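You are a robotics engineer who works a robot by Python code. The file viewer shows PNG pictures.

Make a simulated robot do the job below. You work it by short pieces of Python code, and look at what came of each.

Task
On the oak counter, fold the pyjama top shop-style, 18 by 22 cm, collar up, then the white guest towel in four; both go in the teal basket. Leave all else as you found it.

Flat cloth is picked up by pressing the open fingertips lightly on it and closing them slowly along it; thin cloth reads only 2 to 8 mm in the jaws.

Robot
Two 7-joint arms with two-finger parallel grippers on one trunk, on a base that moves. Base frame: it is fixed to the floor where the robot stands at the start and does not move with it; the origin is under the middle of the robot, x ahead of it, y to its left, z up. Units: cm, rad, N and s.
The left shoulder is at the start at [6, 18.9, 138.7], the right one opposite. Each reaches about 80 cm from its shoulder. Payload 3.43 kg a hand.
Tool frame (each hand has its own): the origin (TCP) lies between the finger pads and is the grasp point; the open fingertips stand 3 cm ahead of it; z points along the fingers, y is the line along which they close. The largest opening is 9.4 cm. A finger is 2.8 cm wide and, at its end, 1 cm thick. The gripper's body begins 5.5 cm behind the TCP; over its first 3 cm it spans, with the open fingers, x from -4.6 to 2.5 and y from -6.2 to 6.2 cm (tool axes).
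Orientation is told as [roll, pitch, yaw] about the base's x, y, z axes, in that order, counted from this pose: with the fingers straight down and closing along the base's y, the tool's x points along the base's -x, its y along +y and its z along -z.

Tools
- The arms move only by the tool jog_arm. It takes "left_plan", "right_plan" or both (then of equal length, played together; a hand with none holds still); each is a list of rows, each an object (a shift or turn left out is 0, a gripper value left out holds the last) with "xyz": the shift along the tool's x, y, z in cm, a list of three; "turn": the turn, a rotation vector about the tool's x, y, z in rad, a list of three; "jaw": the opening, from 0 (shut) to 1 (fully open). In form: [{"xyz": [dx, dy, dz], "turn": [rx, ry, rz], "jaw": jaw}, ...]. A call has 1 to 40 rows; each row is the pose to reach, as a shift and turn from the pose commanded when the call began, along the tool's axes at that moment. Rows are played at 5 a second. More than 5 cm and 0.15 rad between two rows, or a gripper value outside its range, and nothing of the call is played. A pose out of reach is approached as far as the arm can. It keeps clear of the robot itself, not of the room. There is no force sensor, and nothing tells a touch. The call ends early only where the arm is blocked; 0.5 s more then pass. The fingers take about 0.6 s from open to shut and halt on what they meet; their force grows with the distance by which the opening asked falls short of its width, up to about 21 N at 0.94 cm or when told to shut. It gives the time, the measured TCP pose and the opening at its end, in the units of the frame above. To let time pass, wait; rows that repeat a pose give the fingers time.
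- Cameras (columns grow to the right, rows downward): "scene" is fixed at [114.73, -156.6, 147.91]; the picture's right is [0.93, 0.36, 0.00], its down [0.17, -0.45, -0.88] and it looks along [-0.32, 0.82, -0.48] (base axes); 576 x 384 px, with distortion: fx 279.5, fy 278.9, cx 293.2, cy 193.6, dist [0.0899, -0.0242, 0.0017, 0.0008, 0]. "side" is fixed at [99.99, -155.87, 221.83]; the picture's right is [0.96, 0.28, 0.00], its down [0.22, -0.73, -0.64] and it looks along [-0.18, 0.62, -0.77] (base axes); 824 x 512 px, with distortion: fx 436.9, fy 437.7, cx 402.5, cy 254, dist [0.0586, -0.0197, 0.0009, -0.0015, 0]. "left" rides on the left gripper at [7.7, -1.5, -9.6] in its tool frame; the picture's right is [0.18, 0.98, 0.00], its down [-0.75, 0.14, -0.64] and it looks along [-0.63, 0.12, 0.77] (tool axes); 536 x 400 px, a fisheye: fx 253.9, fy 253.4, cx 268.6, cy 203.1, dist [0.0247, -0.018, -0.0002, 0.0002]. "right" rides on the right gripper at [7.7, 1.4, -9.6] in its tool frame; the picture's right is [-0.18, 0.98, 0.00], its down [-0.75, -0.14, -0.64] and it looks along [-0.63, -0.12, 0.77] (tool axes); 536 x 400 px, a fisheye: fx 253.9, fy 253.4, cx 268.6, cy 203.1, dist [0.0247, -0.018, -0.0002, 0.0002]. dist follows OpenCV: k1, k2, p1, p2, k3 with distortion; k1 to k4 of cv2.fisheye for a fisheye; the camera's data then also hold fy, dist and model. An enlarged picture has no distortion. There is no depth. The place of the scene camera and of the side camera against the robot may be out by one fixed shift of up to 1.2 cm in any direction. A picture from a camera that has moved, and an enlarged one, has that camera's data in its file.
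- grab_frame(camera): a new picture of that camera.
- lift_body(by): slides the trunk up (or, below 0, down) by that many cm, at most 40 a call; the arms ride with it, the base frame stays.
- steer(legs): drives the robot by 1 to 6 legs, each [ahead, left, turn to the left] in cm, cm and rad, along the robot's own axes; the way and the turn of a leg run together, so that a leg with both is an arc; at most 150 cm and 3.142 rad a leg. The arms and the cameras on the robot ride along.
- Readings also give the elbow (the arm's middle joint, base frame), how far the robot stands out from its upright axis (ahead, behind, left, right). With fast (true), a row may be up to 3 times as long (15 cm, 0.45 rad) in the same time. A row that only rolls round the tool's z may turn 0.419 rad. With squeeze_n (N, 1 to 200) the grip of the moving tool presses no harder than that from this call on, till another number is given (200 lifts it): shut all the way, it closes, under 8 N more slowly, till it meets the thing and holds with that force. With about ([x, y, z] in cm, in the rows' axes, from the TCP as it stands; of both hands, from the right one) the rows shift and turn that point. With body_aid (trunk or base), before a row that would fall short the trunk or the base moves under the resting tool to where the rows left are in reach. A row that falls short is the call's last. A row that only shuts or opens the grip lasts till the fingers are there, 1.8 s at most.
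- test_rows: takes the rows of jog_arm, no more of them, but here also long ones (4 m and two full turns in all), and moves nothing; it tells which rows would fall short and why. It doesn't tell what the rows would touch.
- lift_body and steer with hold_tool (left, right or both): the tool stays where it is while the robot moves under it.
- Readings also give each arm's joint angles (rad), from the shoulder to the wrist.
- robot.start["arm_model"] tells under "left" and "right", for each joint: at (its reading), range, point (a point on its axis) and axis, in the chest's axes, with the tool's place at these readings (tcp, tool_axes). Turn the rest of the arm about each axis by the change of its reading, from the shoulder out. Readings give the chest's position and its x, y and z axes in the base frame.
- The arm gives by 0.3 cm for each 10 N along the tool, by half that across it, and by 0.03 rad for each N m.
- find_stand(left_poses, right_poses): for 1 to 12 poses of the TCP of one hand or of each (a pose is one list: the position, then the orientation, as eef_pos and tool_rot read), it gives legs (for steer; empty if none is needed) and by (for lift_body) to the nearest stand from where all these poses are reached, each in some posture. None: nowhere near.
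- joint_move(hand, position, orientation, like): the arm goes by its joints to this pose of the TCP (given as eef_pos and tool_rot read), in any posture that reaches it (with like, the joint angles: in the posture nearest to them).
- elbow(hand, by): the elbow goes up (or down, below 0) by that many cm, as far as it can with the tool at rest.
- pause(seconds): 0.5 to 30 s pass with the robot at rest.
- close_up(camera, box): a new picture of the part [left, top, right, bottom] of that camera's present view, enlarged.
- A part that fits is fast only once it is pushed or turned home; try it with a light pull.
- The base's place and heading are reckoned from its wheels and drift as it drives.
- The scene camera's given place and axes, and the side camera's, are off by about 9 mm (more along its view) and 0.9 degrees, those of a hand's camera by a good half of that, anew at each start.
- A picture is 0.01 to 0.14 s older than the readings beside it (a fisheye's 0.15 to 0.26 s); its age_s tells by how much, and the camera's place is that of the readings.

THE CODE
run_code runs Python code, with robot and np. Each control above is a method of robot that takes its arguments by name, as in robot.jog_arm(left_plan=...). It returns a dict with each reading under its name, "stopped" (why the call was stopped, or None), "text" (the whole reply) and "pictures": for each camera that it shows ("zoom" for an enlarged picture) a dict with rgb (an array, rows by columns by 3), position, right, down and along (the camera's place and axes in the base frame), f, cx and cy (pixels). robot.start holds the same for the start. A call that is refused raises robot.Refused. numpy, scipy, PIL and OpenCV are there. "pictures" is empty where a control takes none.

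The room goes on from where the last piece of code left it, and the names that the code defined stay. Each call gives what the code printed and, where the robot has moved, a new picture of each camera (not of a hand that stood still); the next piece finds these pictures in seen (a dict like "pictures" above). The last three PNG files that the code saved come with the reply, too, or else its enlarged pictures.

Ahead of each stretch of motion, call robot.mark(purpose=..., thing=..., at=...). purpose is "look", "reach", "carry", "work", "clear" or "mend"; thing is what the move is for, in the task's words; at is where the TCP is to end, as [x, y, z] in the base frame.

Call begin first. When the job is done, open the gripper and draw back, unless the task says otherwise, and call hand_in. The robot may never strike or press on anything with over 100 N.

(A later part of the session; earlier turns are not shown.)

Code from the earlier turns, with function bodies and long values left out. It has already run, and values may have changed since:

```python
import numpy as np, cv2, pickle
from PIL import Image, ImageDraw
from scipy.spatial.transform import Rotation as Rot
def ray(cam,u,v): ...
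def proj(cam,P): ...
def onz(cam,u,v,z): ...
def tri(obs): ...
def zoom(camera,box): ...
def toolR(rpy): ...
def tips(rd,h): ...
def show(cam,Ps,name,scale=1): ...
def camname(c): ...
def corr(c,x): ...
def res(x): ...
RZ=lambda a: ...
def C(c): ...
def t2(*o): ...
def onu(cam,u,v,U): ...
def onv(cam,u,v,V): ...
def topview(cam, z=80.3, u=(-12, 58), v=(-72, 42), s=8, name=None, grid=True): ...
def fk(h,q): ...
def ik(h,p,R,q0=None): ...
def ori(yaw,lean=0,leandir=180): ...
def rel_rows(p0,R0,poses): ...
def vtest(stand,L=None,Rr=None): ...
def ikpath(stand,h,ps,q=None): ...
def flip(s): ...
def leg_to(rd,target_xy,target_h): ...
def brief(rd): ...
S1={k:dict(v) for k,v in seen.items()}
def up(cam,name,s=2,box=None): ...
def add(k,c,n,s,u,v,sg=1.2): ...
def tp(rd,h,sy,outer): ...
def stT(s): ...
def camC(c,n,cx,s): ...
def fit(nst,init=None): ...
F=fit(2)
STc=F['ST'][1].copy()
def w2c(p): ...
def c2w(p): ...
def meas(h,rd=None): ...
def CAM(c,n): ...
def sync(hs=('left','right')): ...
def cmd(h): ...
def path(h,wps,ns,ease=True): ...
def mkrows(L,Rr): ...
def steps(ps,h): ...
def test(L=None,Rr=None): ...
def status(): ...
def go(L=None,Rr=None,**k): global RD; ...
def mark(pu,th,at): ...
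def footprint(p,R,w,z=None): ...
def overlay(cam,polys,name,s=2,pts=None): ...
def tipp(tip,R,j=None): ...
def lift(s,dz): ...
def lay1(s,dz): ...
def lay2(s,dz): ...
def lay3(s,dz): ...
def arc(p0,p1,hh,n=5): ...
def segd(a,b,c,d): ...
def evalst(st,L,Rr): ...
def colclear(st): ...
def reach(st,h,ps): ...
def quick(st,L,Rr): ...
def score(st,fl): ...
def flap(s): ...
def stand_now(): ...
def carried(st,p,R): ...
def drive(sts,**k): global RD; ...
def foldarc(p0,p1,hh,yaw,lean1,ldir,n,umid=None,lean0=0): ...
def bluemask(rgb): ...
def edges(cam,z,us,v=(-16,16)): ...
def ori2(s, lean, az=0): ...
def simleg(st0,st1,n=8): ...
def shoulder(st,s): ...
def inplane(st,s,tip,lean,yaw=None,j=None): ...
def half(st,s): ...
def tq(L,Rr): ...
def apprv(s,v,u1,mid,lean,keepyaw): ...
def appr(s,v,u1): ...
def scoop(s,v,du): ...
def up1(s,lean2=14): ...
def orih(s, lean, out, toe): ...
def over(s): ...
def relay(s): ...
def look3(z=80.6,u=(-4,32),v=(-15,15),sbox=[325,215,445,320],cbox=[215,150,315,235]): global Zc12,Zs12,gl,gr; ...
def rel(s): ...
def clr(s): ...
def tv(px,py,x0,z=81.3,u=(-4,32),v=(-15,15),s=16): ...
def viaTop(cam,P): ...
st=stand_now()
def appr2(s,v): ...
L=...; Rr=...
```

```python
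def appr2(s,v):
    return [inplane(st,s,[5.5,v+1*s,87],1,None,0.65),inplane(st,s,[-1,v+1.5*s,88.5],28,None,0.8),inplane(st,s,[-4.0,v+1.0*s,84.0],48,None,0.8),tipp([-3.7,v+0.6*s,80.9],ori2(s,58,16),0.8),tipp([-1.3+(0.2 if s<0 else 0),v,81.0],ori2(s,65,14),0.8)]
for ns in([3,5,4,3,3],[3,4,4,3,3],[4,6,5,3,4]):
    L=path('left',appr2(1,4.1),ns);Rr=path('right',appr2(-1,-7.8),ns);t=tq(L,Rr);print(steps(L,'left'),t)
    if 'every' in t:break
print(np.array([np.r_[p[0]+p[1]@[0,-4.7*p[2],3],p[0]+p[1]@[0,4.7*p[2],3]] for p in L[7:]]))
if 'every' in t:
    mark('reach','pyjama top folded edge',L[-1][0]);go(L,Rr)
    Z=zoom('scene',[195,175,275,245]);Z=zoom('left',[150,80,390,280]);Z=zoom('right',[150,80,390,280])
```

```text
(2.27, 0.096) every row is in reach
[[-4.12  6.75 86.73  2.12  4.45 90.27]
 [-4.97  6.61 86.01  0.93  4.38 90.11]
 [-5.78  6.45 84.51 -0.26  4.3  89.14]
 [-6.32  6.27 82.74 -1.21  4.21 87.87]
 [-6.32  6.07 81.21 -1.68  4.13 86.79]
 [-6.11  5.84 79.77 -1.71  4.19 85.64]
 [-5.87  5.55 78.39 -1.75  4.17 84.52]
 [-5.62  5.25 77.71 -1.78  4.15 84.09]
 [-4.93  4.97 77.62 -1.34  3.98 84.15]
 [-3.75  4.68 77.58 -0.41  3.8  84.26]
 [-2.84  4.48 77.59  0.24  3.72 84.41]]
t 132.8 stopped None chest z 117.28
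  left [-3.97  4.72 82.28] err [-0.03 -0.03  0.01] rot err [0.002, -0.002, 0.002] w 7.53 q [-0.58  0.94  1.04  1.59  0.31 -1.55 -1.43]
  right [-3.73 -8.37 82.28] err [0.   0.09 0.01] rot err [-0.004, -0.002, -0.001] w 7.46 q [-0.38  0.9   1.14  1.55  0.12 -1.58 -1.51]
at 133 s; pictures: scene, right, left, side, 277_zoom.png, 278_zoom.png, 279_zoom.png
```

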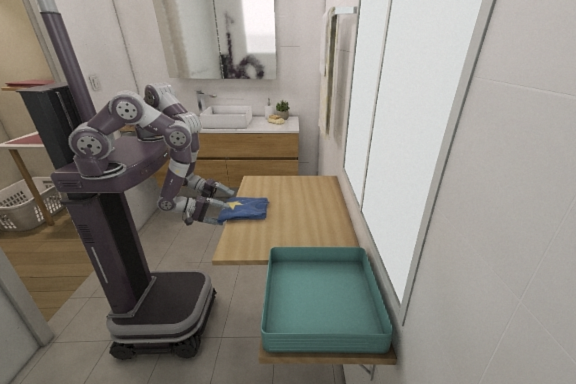

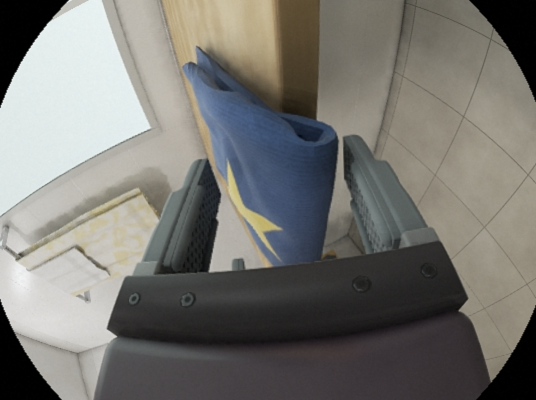

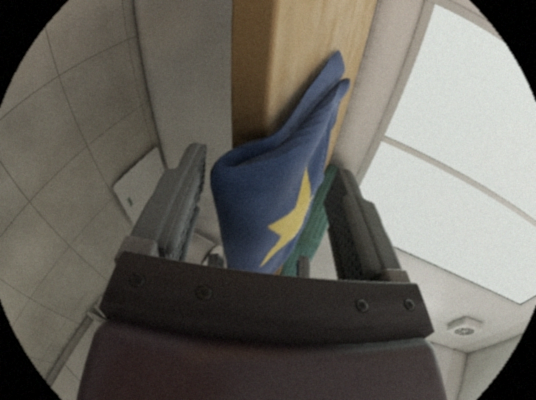

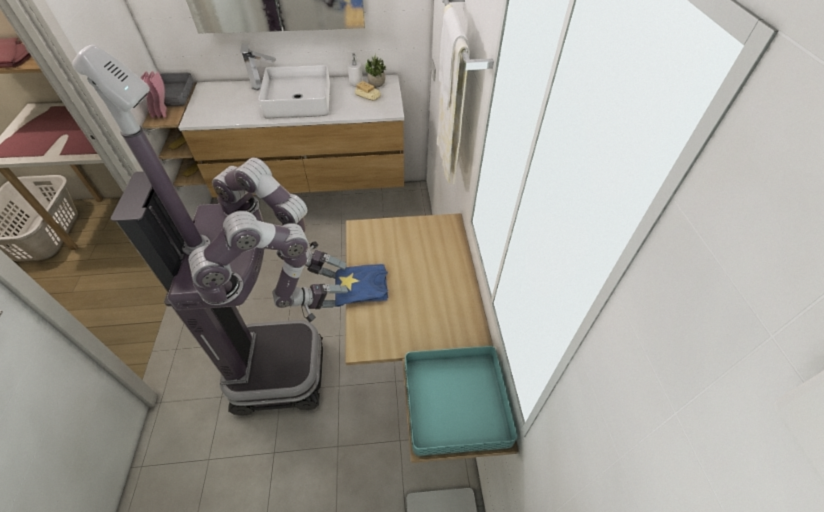

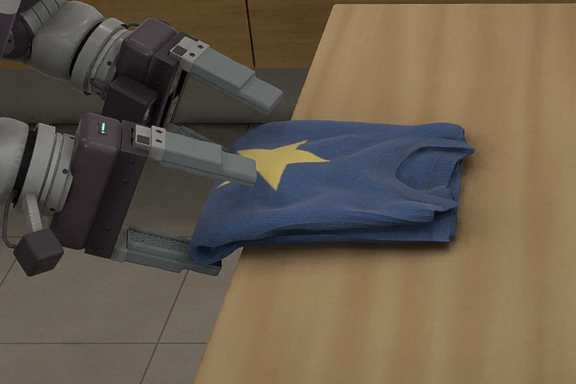

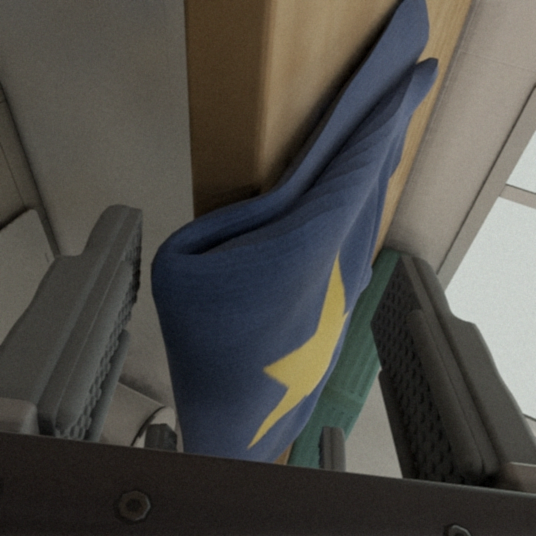

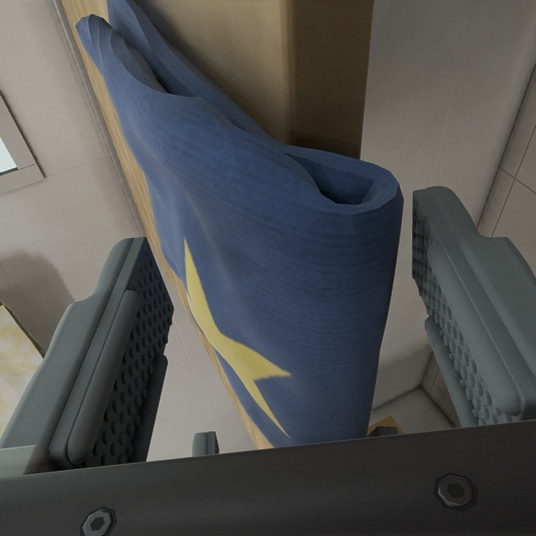

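```python
def cl2(s,v,du):
    return [tipp([-0.9+du,v,81.0],ori2(s,69,14),0.7),tipp([-1.1+du,v,80.9],ori2(s,70,14),0.12),tipp([-1.1+du,v,80.9],ori2(s,70,14),0.0)]
L=path('left',cl2(1,4.1,0),[2,6,1],ease=False);Rr=path('right',cl2(-1,-7.8,0.2),[2,6,1],ease=False)
if test(L,Rr):
    go(L,Rr,squeeze_n=12)
    Z=zoom('scene',[195,175,275,245]);Z=zoom('left',[150,60,390,260]);Z=zoom('right',[150,60,390,260])
```

```text
left 9 rows, max step (0.19, 0.035)
right 9 rows, max step (0.19, 0.035)
every row is in reach
t 136.5 stopped None chest z 117.28
  left [-3.77  4.75 81.99] err [ 0.06 -0.03  0.06] rot err [0.0, 0.002, -0.003] w 0.8 q [-0.57  1.01  1.06  1.51  0.31 -1.64 -1.43]
  right [-3.63 -8.41 81.92] err [ 0.    0.08 -0.01] rot err [0.0, -0.0, 0.001] w 1.08 q [-0.38  0.97  1.16  1.46  0.13 -1.68 -1.51]
at 137 s; pictures: scene, right, left, side, 283_zoom.png, 284_zoom.png, 285_zoom.png
```

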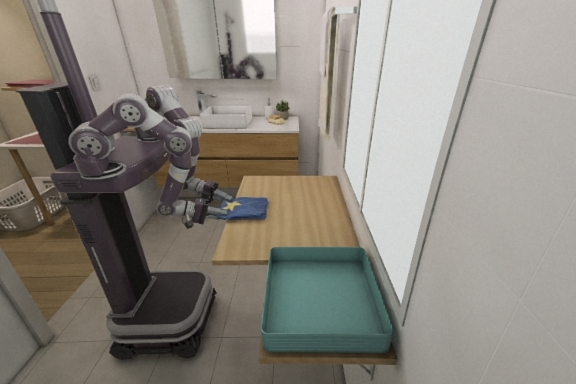

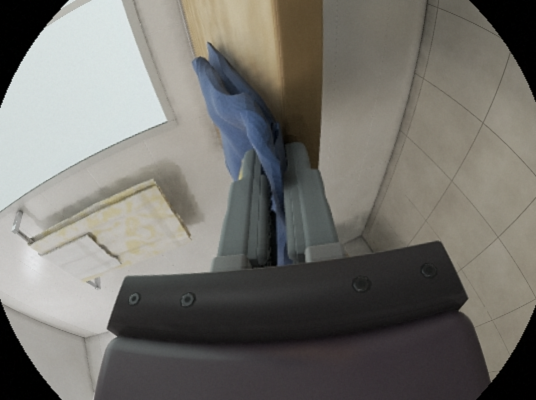

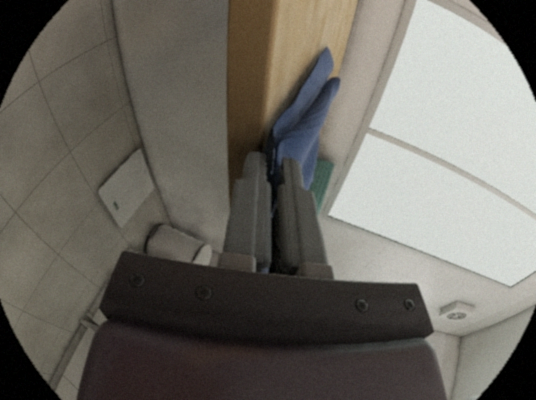

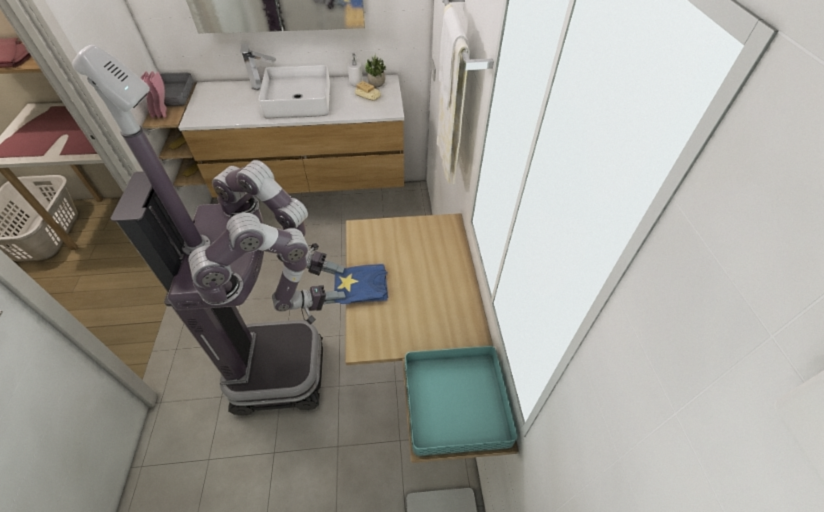

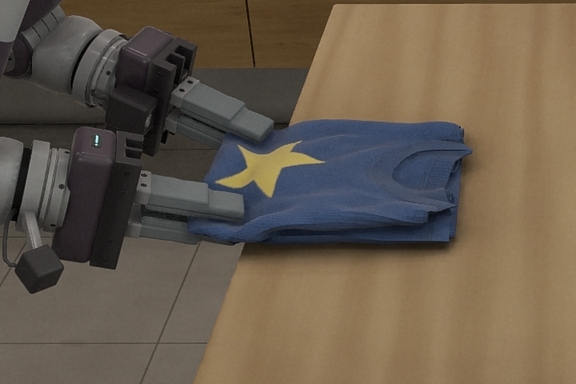

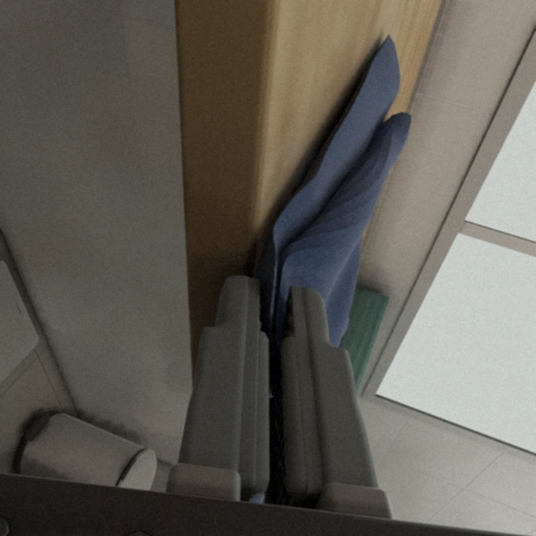

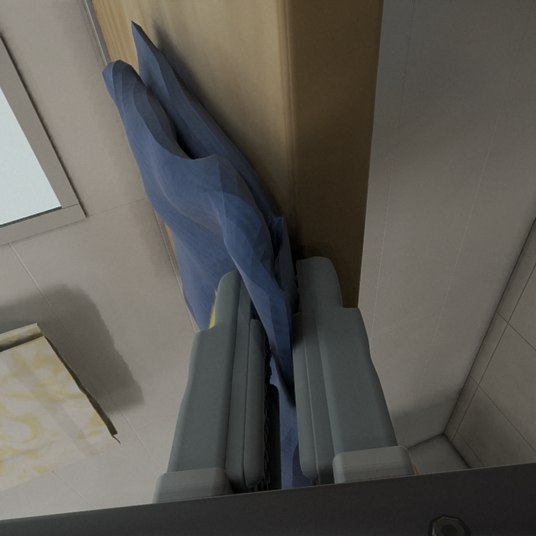

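```python
crs=camC(S1['right'],'right',F['cx']['right'],F['ST'][1])
print('floor things',[onz(crs,*p,0).round(0) for p in[(125,95),(122,88),(154,82),(205,67),(128,125)]])
Ztw2=zoom('right',[0,160,210,310])
def up2(s,v,l2): return [inplane(st,s,[-0.3,v,85],62),inplane(st,s,[4,v,96],42),inplane(st,s,[11,v,108.5],l2)]
for l2 in(22,18,26,14):
    L=path('left',up2(1,4.1,l2),[3,7,8]);Rr=path('right',up2(-1,-7.8,l2),[3,7,8]);t=tq(L,Rr);print(l2,t)
    if 'every' in t: break
if 'every' in t:
    mark('carry','pyjama top',[32,-51.5,84]);go(L,Rr)
    Z=zoom('scene',[205,120,305,225]);Z=zoom('side',[325,190,445,310])
```

```text
floor things [array([  20., -110.,    0.]), array([  15., -110.,    0.]), array([ 19., -90.,   0.]), array([ 19., -62.,   0.]), array([  37., -116.,    0.])]
22 every row is in reach
t 140.9 stopped None chest z 117.63
  left [ 10.02   4.46 111.26] err [ 0.09  0.03 -0.02] rot err [-0.003, 0.003, -0.004] w 0.77 q [-0.29  0.42  0.13  1.67  0.01  0.54 -1.58]
  right [  9.96  -8.02 111.27] err [ 0.05  0.03 -0.01] rot err [0.001, 0.004, 0.005] w 1.01 q [-0.23  0.31  0.3   1.61  0.01  0.55 -1.58]
at 141 s; pictures: scene, right, left, side, 287_zoom.png, 290_zoom.png, 291_zoom.png
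```

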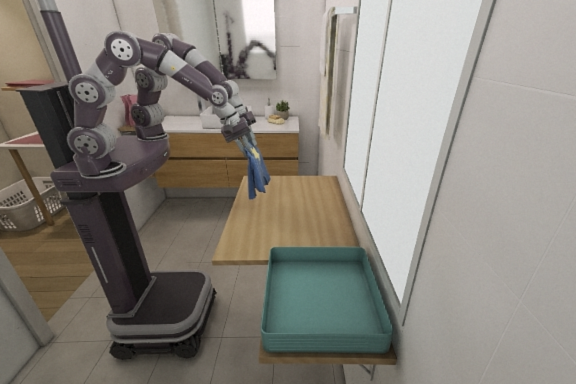

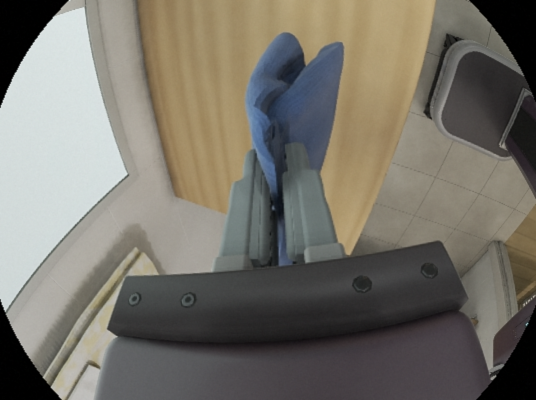

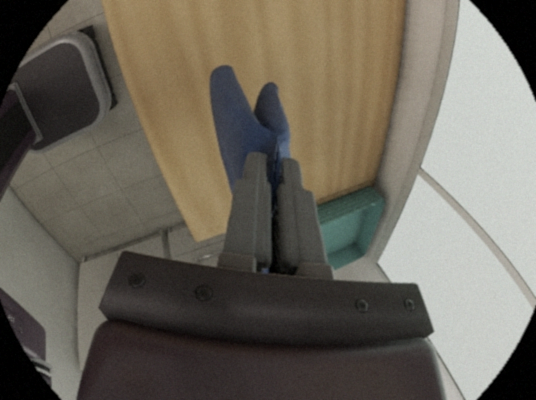

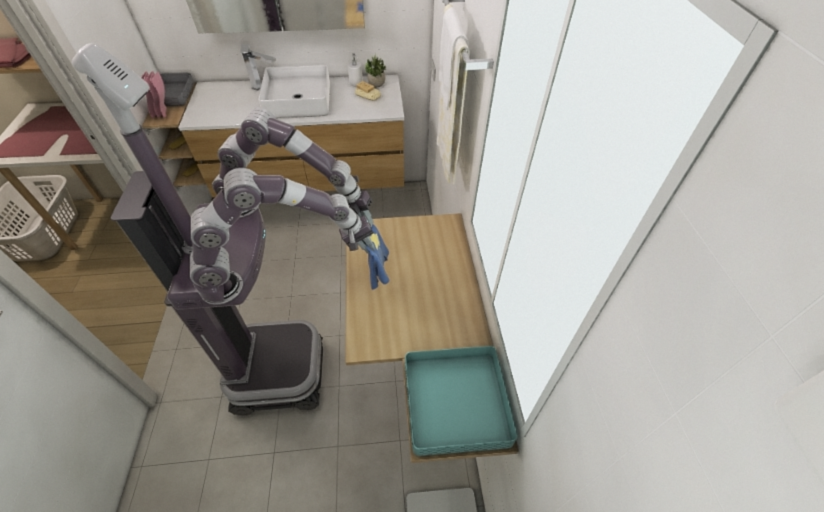

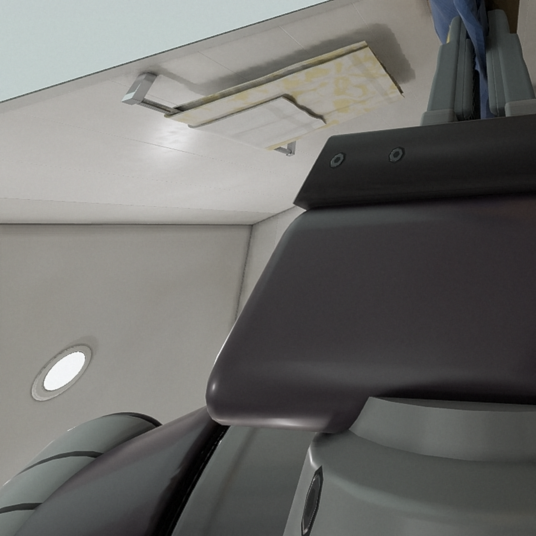

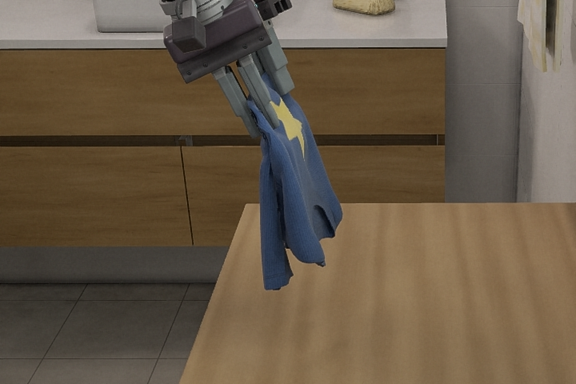

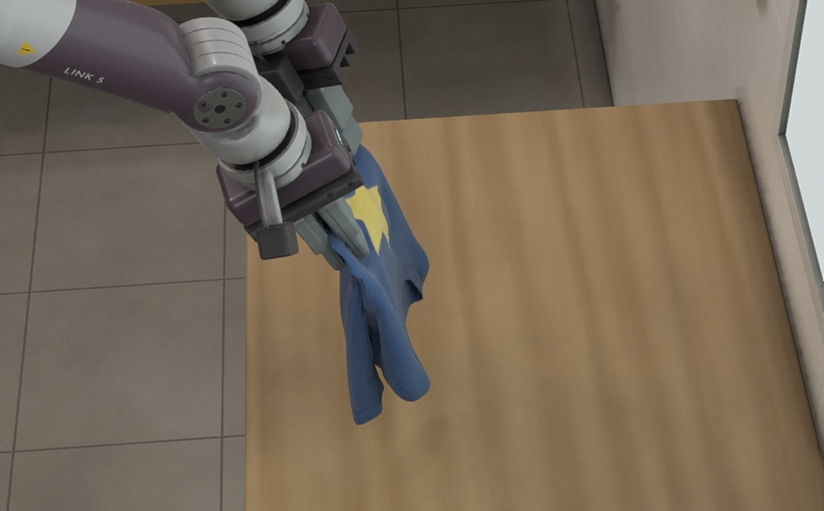

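```python
s0=stand_now();print(s0)
drive([(-15.5,-55.0,0,117.6)])
Zc13=zoom('scene',[245,170,410,370]);Zs13=zoom('side',[385,290,545,470])
gl=robot.grab_frame(camera='left')['pictures']['left'];gr=robot.grab_frame(camera='right')['pictures']['right']
a=topview(CAM(gr,'right'),z=86.9,u=(16,56),v=(-72,-32),s=14);b=topview(CAM(gl,'left'),z=86.9,u=(16,56),v=(-72,-32),s=14)
Image.fromarray(np.hstack([b,a])).save('b.png');Image.fromarray(Zc13['rgb']).resize((1152,768),Image.BICUBIC).save('c.png');Image.fromarray(Zs13['rgb']).save('a.png')
```

```text
[-42.97  -0.06  -0.65 117.63]
legs [[ 27.78 -54.78   0.01]] stand [-15.83 -54.49   0.33 117.63]
t 145.1 stopped None chest z 117.63
  left [ 37.27 -49.67 111.39] err [ 0.29 -0.57  0.11] rot err [-0.006, 0.002, -0.009] w 0.77 q [-0.29  0.41  0.13  1.68  0.01  0.54 -1.58]
  right [ 37.32 -62.1  111.34] err [ 0.14 -0.52  0.06] rot err [-0.0, 0.002, -0.002] w 1.01 q [-0.23  0.3   0.3   1.61  0.01  0.55 -1.58]
at 145 s; pictures: scene, right, left, side, b.png, c.png, a.png
```

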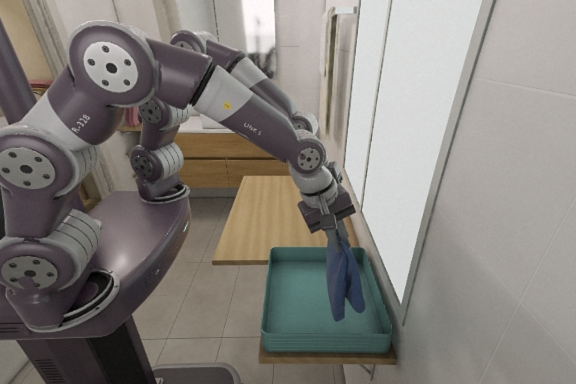

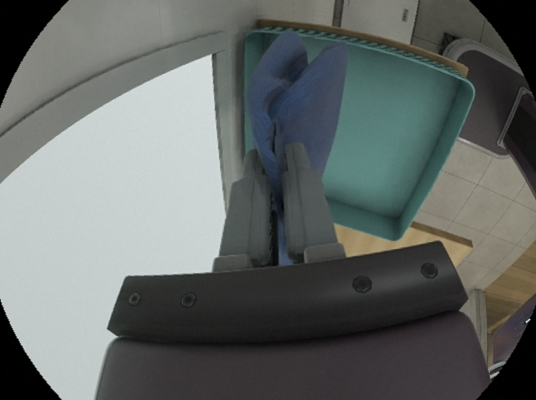

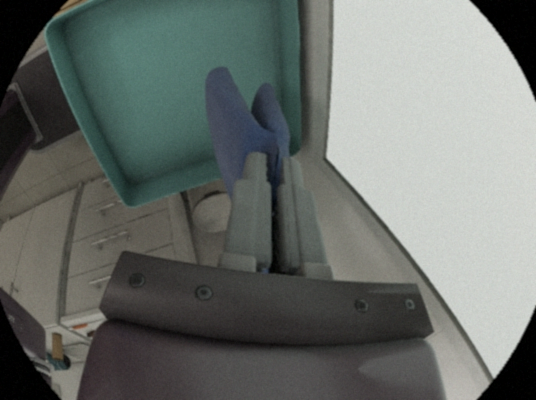

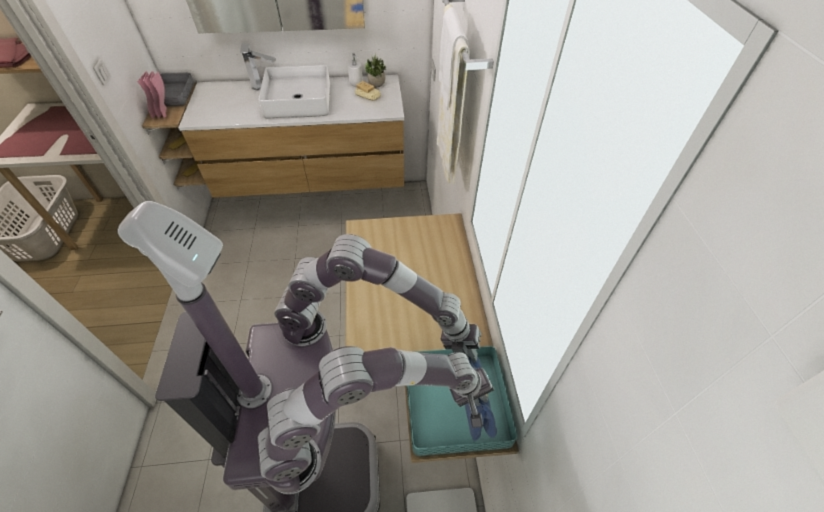

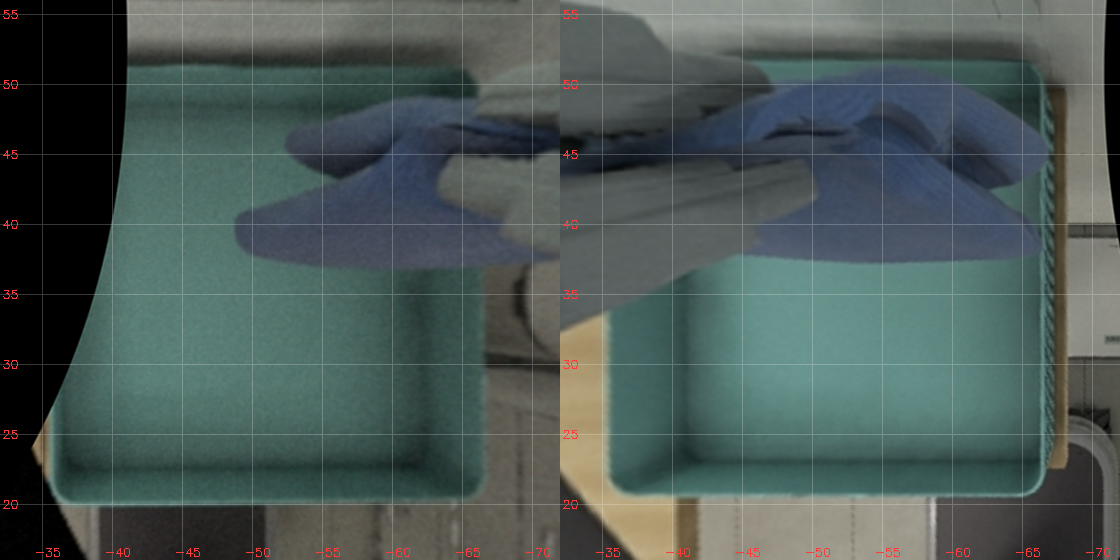

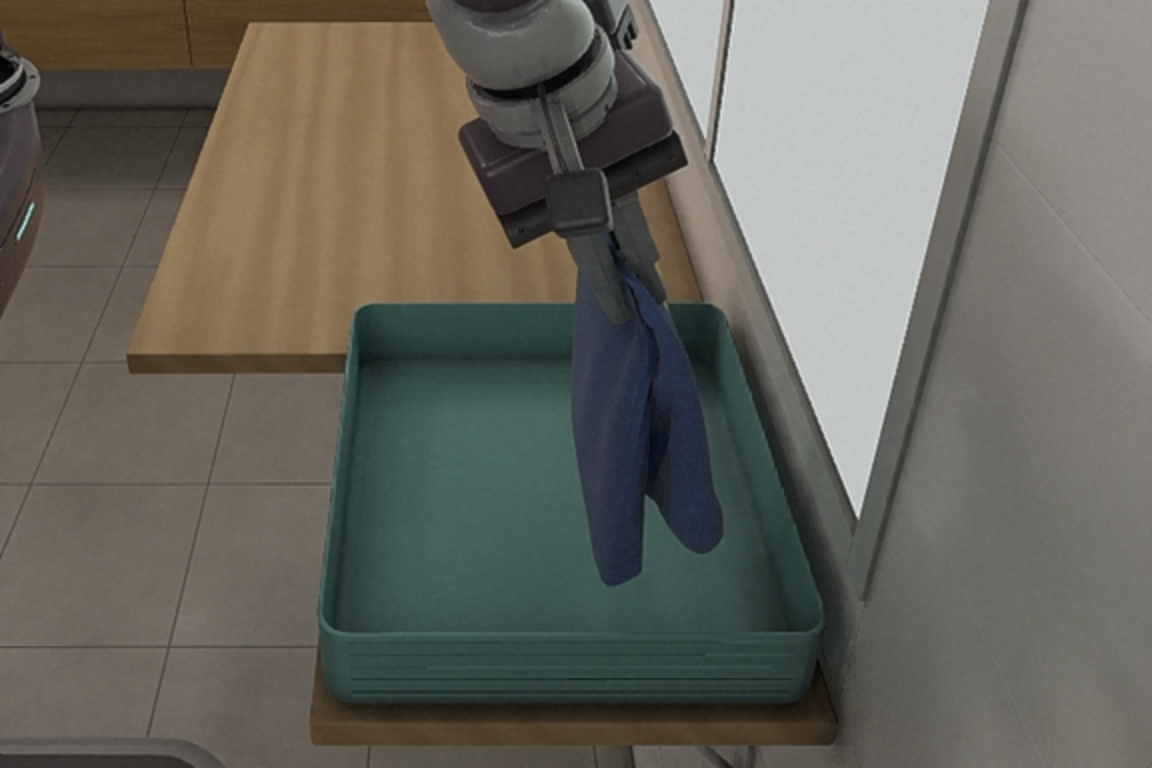

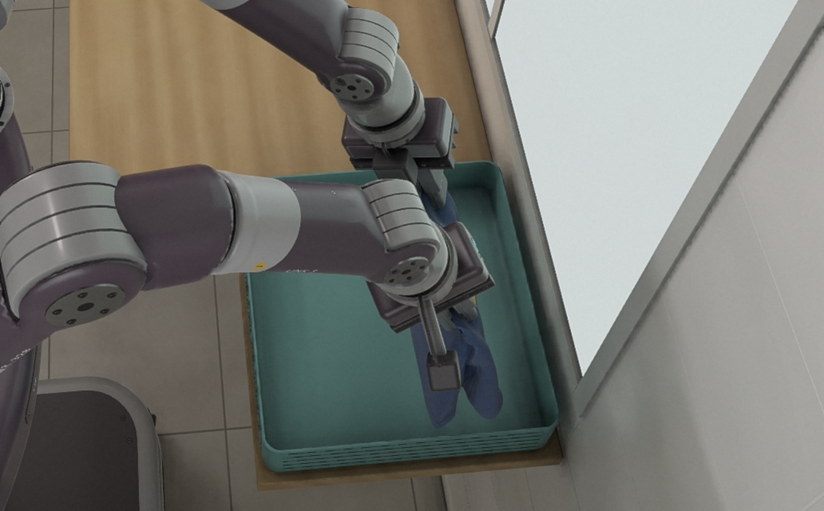

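```python
sync()
STc_old=STc.copy()
# drift: told v is 0.9 more than true
STc[:2]=STc[:2]+(RZ(STc[2])@[0,0.9,0])[:2]
cc,cs,cl,cr=CAM(Zc13,'scene'),CAM(Zs13,'side'),CAM(gl,'left'),CAM(gr,'right')
print('hemR',tri([(cc,310,292),(cs,443,428),(cr,338,44)]))
print('colR',tri([(cc,354,276),(cs,490,418),(cr,288,33)]))
print('hemL ray',[onz(cl,220,68,z) for z in(90.5,91.5)],'colL',onz(cl,268,84,92))
print(meas('left')[0],meas('right')[0],stand_now())
print([ (meas(h)[0]+3*meas(h)[1][:,2]) for h in('left','right')])
```

```text
hemR (array([ 38.29, -67.66,  91.62]), [0.07, 0.16, 0.15])
colR (array([ 42.56, -68.45,  95.43]), [0.16, 0.33, 0.18])
hemL ray [array([ 39.53, -49.02,  90.5 ]), array([ 39.37, -48.77,  91.5 ])] colL [ 44.55 -51.72  92.  ]
[ 37.27 -50.57 111.39] [ 37.32 -63.   111.34] [-15.83 -55.39   0.33 117.63]
[array([ 38.35, -50.9 , 108.61]), array([ 38.4 , -62.73, 108.56])]
at 145 s; pictures: none, as the robot has not moved
```

```python
def held(s,lean): return Rot.from_rotvec([0,np.radians(70-lean),0]).as_matrix()@ori2(s,70,14)
print(held(1,22)[:,2],held(-1,22)[:,2])
VC=-55.0
L=path('left',[tipp([44.6,VC+5.95,106.2],held(1,22))],[7]);Rr=path('right',[tipp([44.6,VC-5.95,106.2],held(-1,22))],[7])
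def lookb():
    global Zc13,Zs13,gl,gr
    Zc13=zoom('scene',[245,200,410,370]);Zs13=zoom('side',[385,310,545,470])
    gl=robot.grab_frame(camera='left')['pictures']['left'];gr=robot.grab_frame(camera='right')['pictures']['right']
    Image.fromarray(Zc13['rgb']).resize((1152,768),Image.BICUBIC).save('c.png');Image.fromarray(Zs13['rgb']).save('a.png')
if test(L,Rr):
    go(L,Rr);lookb()
```

```text
[ 0.36 -0.23 -0.91] [ 0.36  0.23 -0.91]
left 7 rows, max step (1.33, 0.031)
right 7 rows, max step (1.28, 0.028)
every row is in reach
t 149.6 stopped None chest z 117.64
  left [ 43.68 -48.52 108.86] err [ 0.15 -0.15 -0.06] rot err [0.001, -0.001, 0.0] w 0.77 q [-0.16  0.61  0.11  1.46  0.31  0.58 -1.78]
  right [ 43.67 -61.67 108.93] err [ 0.13 -0.04  0.01] rot err [-0.003, 0.001, -0.0] w 1.01 q [-0.17  0.54  0.26  1.36  0.29  0.59 -1.73]
at 150 s; pictures: scene, right, left, side, c.png, a.png
```

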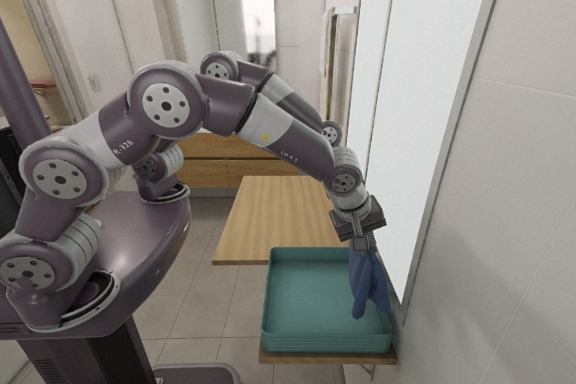

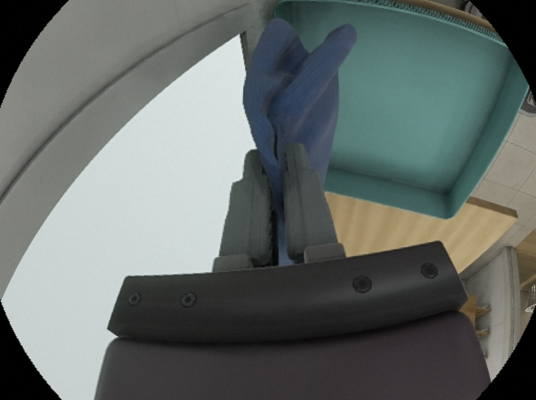

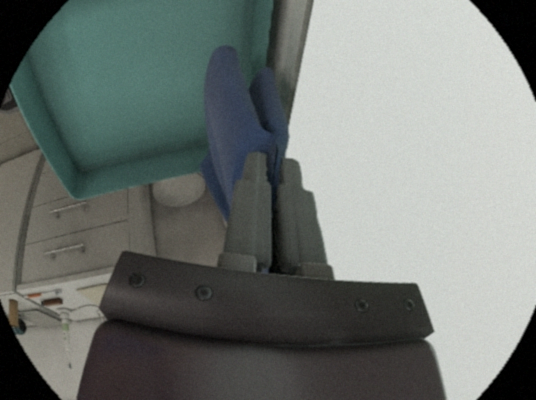

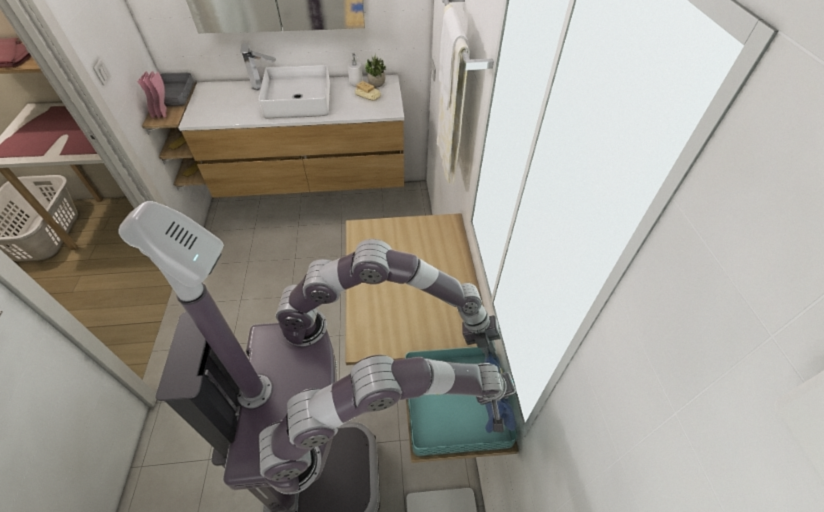

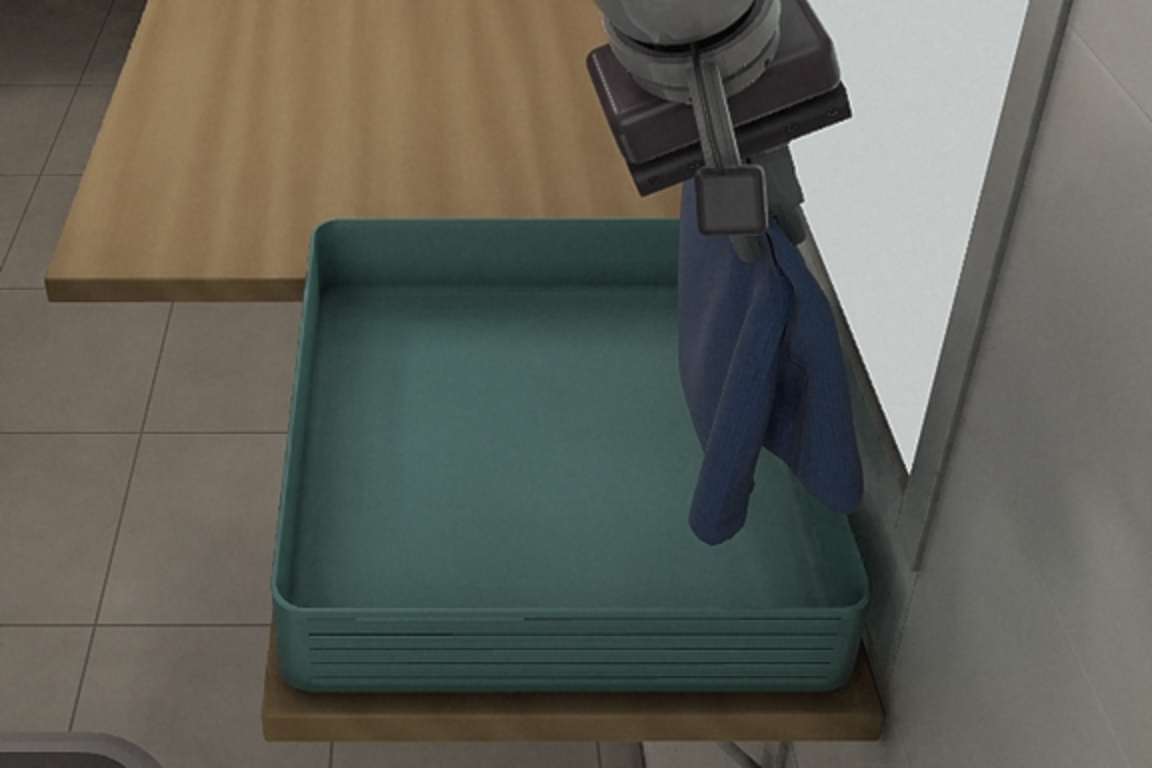

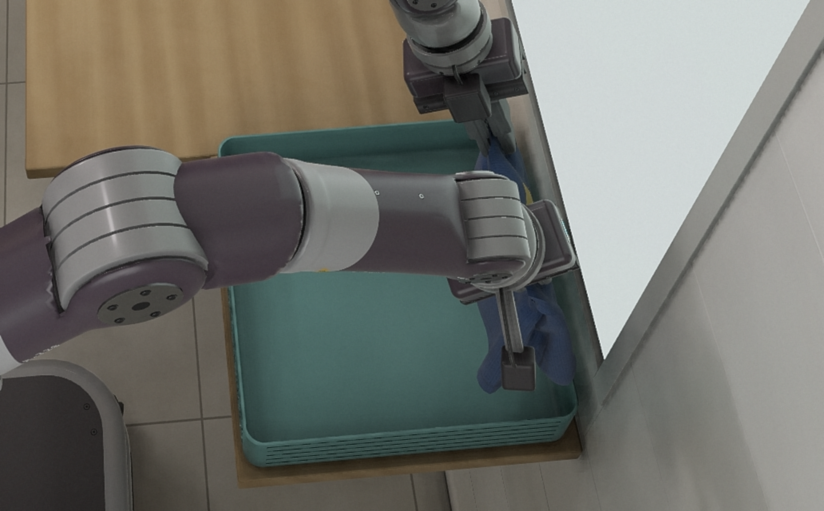

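```python
cc,cs,cl,cr=CAM(Zc13,'scene'),CAM(Zs13,'side'),CAM(gl,'left'),CAM(gr,'right')
print('hemR',tri([(cc,356,271),(cs,488,392),(cr,349,27)]))
print('colR',tri([(cc,422,256),(cs,562,384),(cr,278,20)]))
print('hemL ray',[onz(cl,226,46,z) for z in(88.5,89.5)],'colL',onz(cl,268,68,90))
Z=zoom('left',[150,10,350,230]);Z=zoom('right',[200,0,400,220])
```

```text
hemR (array([ 43.  , -64.91,  88.76]), [0.16, 0.18, 0.13])
colR (array([ 48.99, -66.04,  92.46]), [0.09, 0.22, 0.16])
hemL ray [array([ 45.91, -47.44,  88.5 ]), array([ 45.7 , -47.11,  89.5 ])] colL [ 50.4  -49.81  90.  ]
at 150 s; pictures: 306_zoom.png, 307_zoom.png
```

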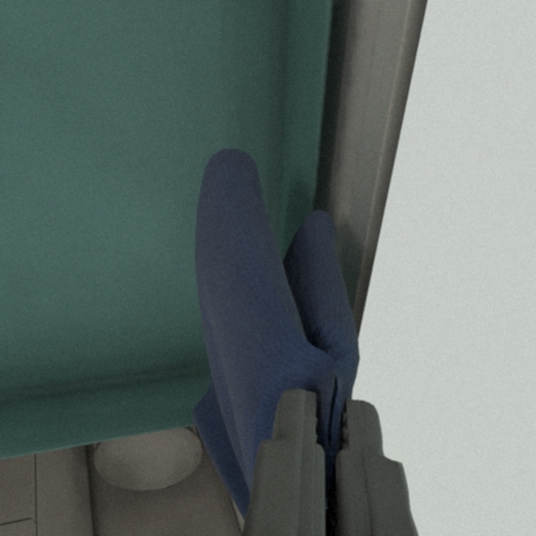

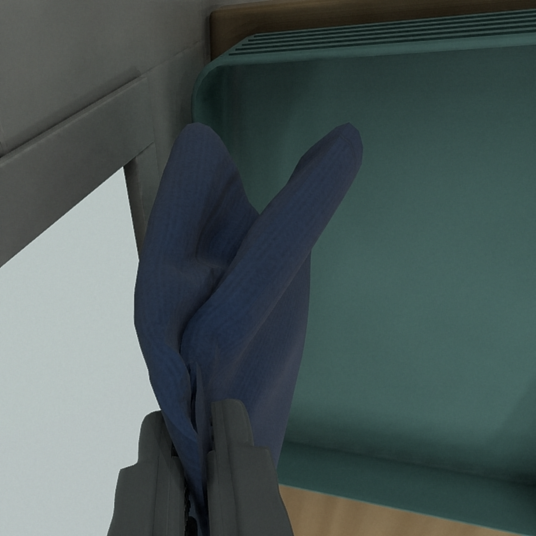

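```python
def held2(s,lean): return orih(s,lean,7,6 if s>0 else 4)
def laydown(s):
    v=lambda c:c+6.05*s
    return [tipp([44.1,v(-54.9),101.5],held2(s,17)),tipp([43.6,v(-54.9),97.7],held2(s,17)),tipp([40.3,v(-54.7),95.2],held2(s,20)),tipp([35,v(-54.6),90.3],held2(s,24))]
L=path('left',laydown(1),[4,3,3,5]);Rr=path('right',laydown(-1),[4,3,3,5])
if test(L,Rr):
    go(L,Rr);lookb()
    a=topview(CAM(gr,'right'),z=81,u=(18,54),v=(-70,-40),s=16);b=topview(CAM(gl,'left'),z=81,u=(18,54),v=(-70,-40),s=16)
    Image.fromarray(np.hstack([b,a])).save('b.png')
```

```text
left 15 rows, max step (1.81, 0.034)
right 15 rows, max step (1.81, 0.037)
every row is in reach
t 153.8 stopped None chest z 117.63
  left [ 33.87 -48.2   92.95] err [ 0.09  0.02 -0.07] rot err [0.004, 0.002, 0.0] w 0.77 q [-0.26  0.35  0.87  1.48  0.17  0.01 -1.56]
  right [ 34.01 -61.07  93.08] err [ 0.23 -0.09  0.06] rot err [0.002, 0.004, -0.002] w 1.01 q [-0.3   0.56  0.49  1.73  0.21 -0.08 -1.52]
at 154 s; pictures: scene, right, left, side, c.png, a.png, b.png
```

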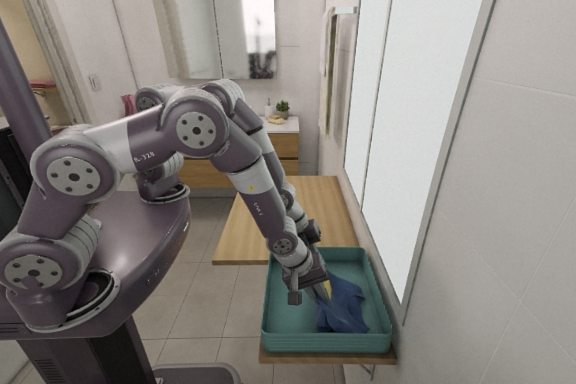

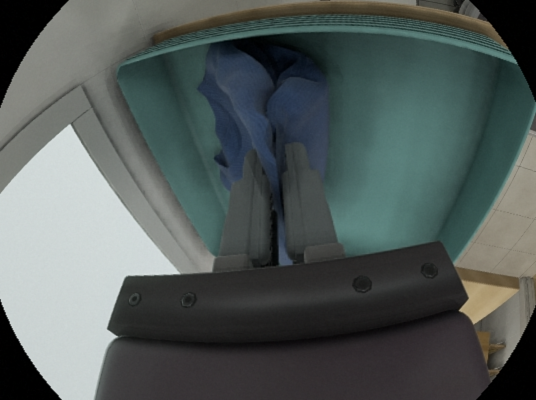

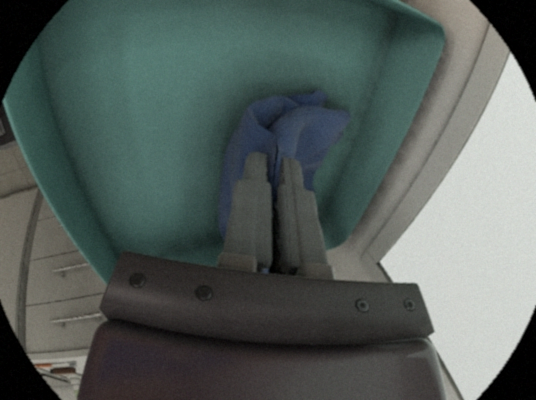

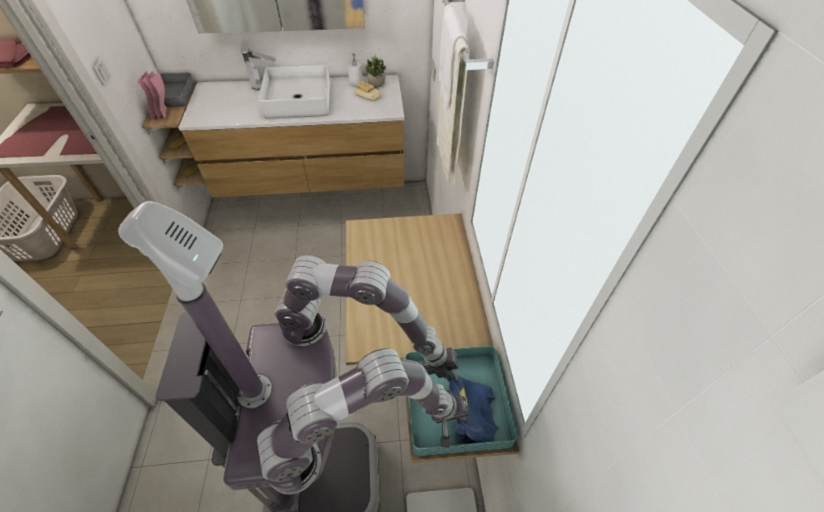

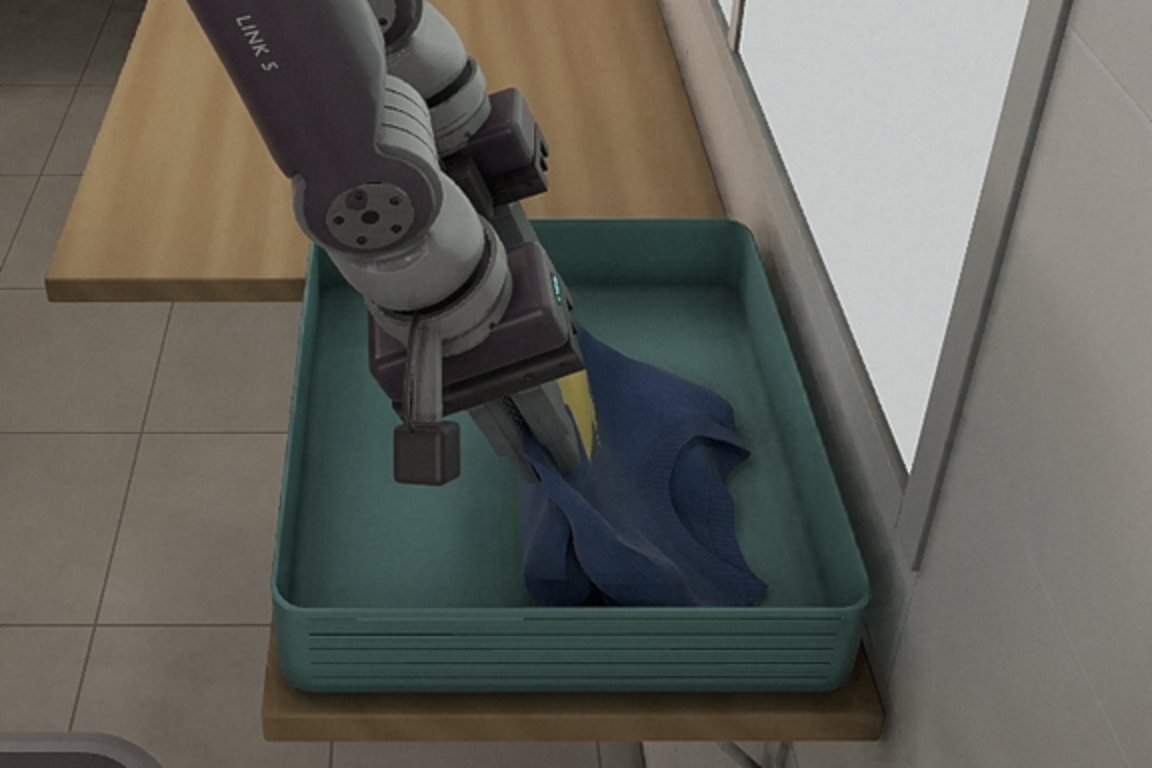

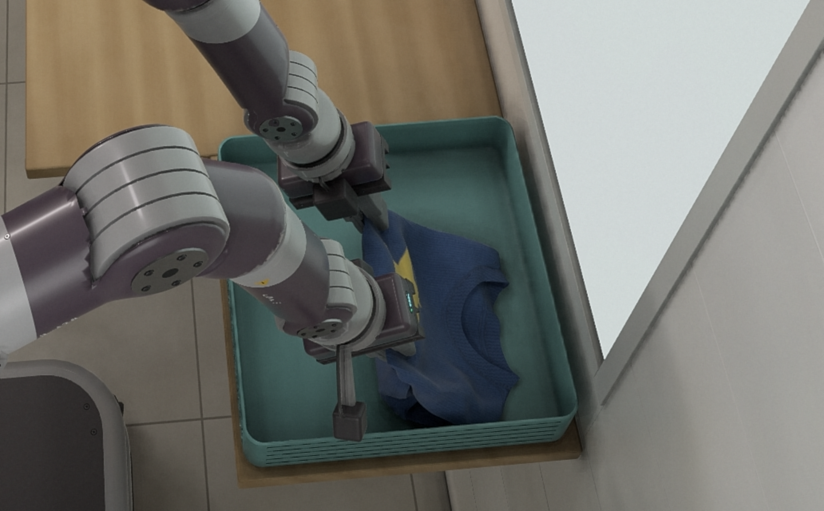

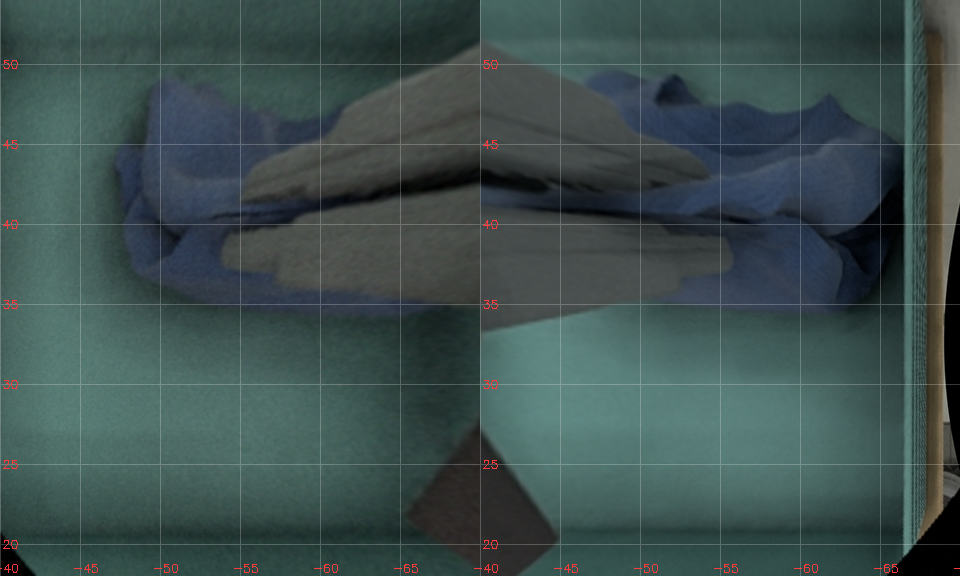

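```python
def laydown2(s):
    v=lambda c:c+6.05*s
    return [tipp([30.8,v(-54.8),86.2],held2(s,25)),tipp([27.8,v(-55.0),83.4],held2(s,22))]
L=path('left',laydown2(1),[4,5]);Rr=path('right',laydown2(-1),[4,5])
p,R=L[-1][:2];print('body corner',p+R@[0,-6.2,-5.5],p+R@[0,6.2,-5.5],p+R@[-4.6,-3,-5.5])
if test(L,Rr):
    go(L,Rr);lookb()
    a=topview(CAM(gr,'right'),z=81,u=(18,54),v=(-70,-40),s=16);b=topview(CAM(gl,'left'),z=81,u=(18,54),v=(-70,-40),s=16)
    Image.fromarray(np.hstack([b,a])).save('b.png')
```

```text
body corner [ 18.9  -47.63  88.85] [ 30.33 -48.35  93.59] [ 21.4  -52.38  90.45]
left 9 rows, max step (1.75, 0.01)
right 9 rows, max step (1.75, 0.01)
every row is in reach
t 155.9 stopped None chest z 117.26
  left [ 26.74 -48.56  86.15] err [ 0.06  0.05 -0.01] rot err [0.008, 0.001, -0.0] w 0.77 q [-0.33  0.42  0.97  1.6   0.07 -0.25 -1.41]
  right [ 26.76 -61.47  86.11] err [ 0.08 -0.08 -0.05] rot err [-0.004, -0.004, -0.0] w 1.01 q [-0.36  0.61  0.65  1.82  0.1  -0.35 -1.35]
at 156 s; pictures: scene, right, left, side, c.png, a.png, b.png
```

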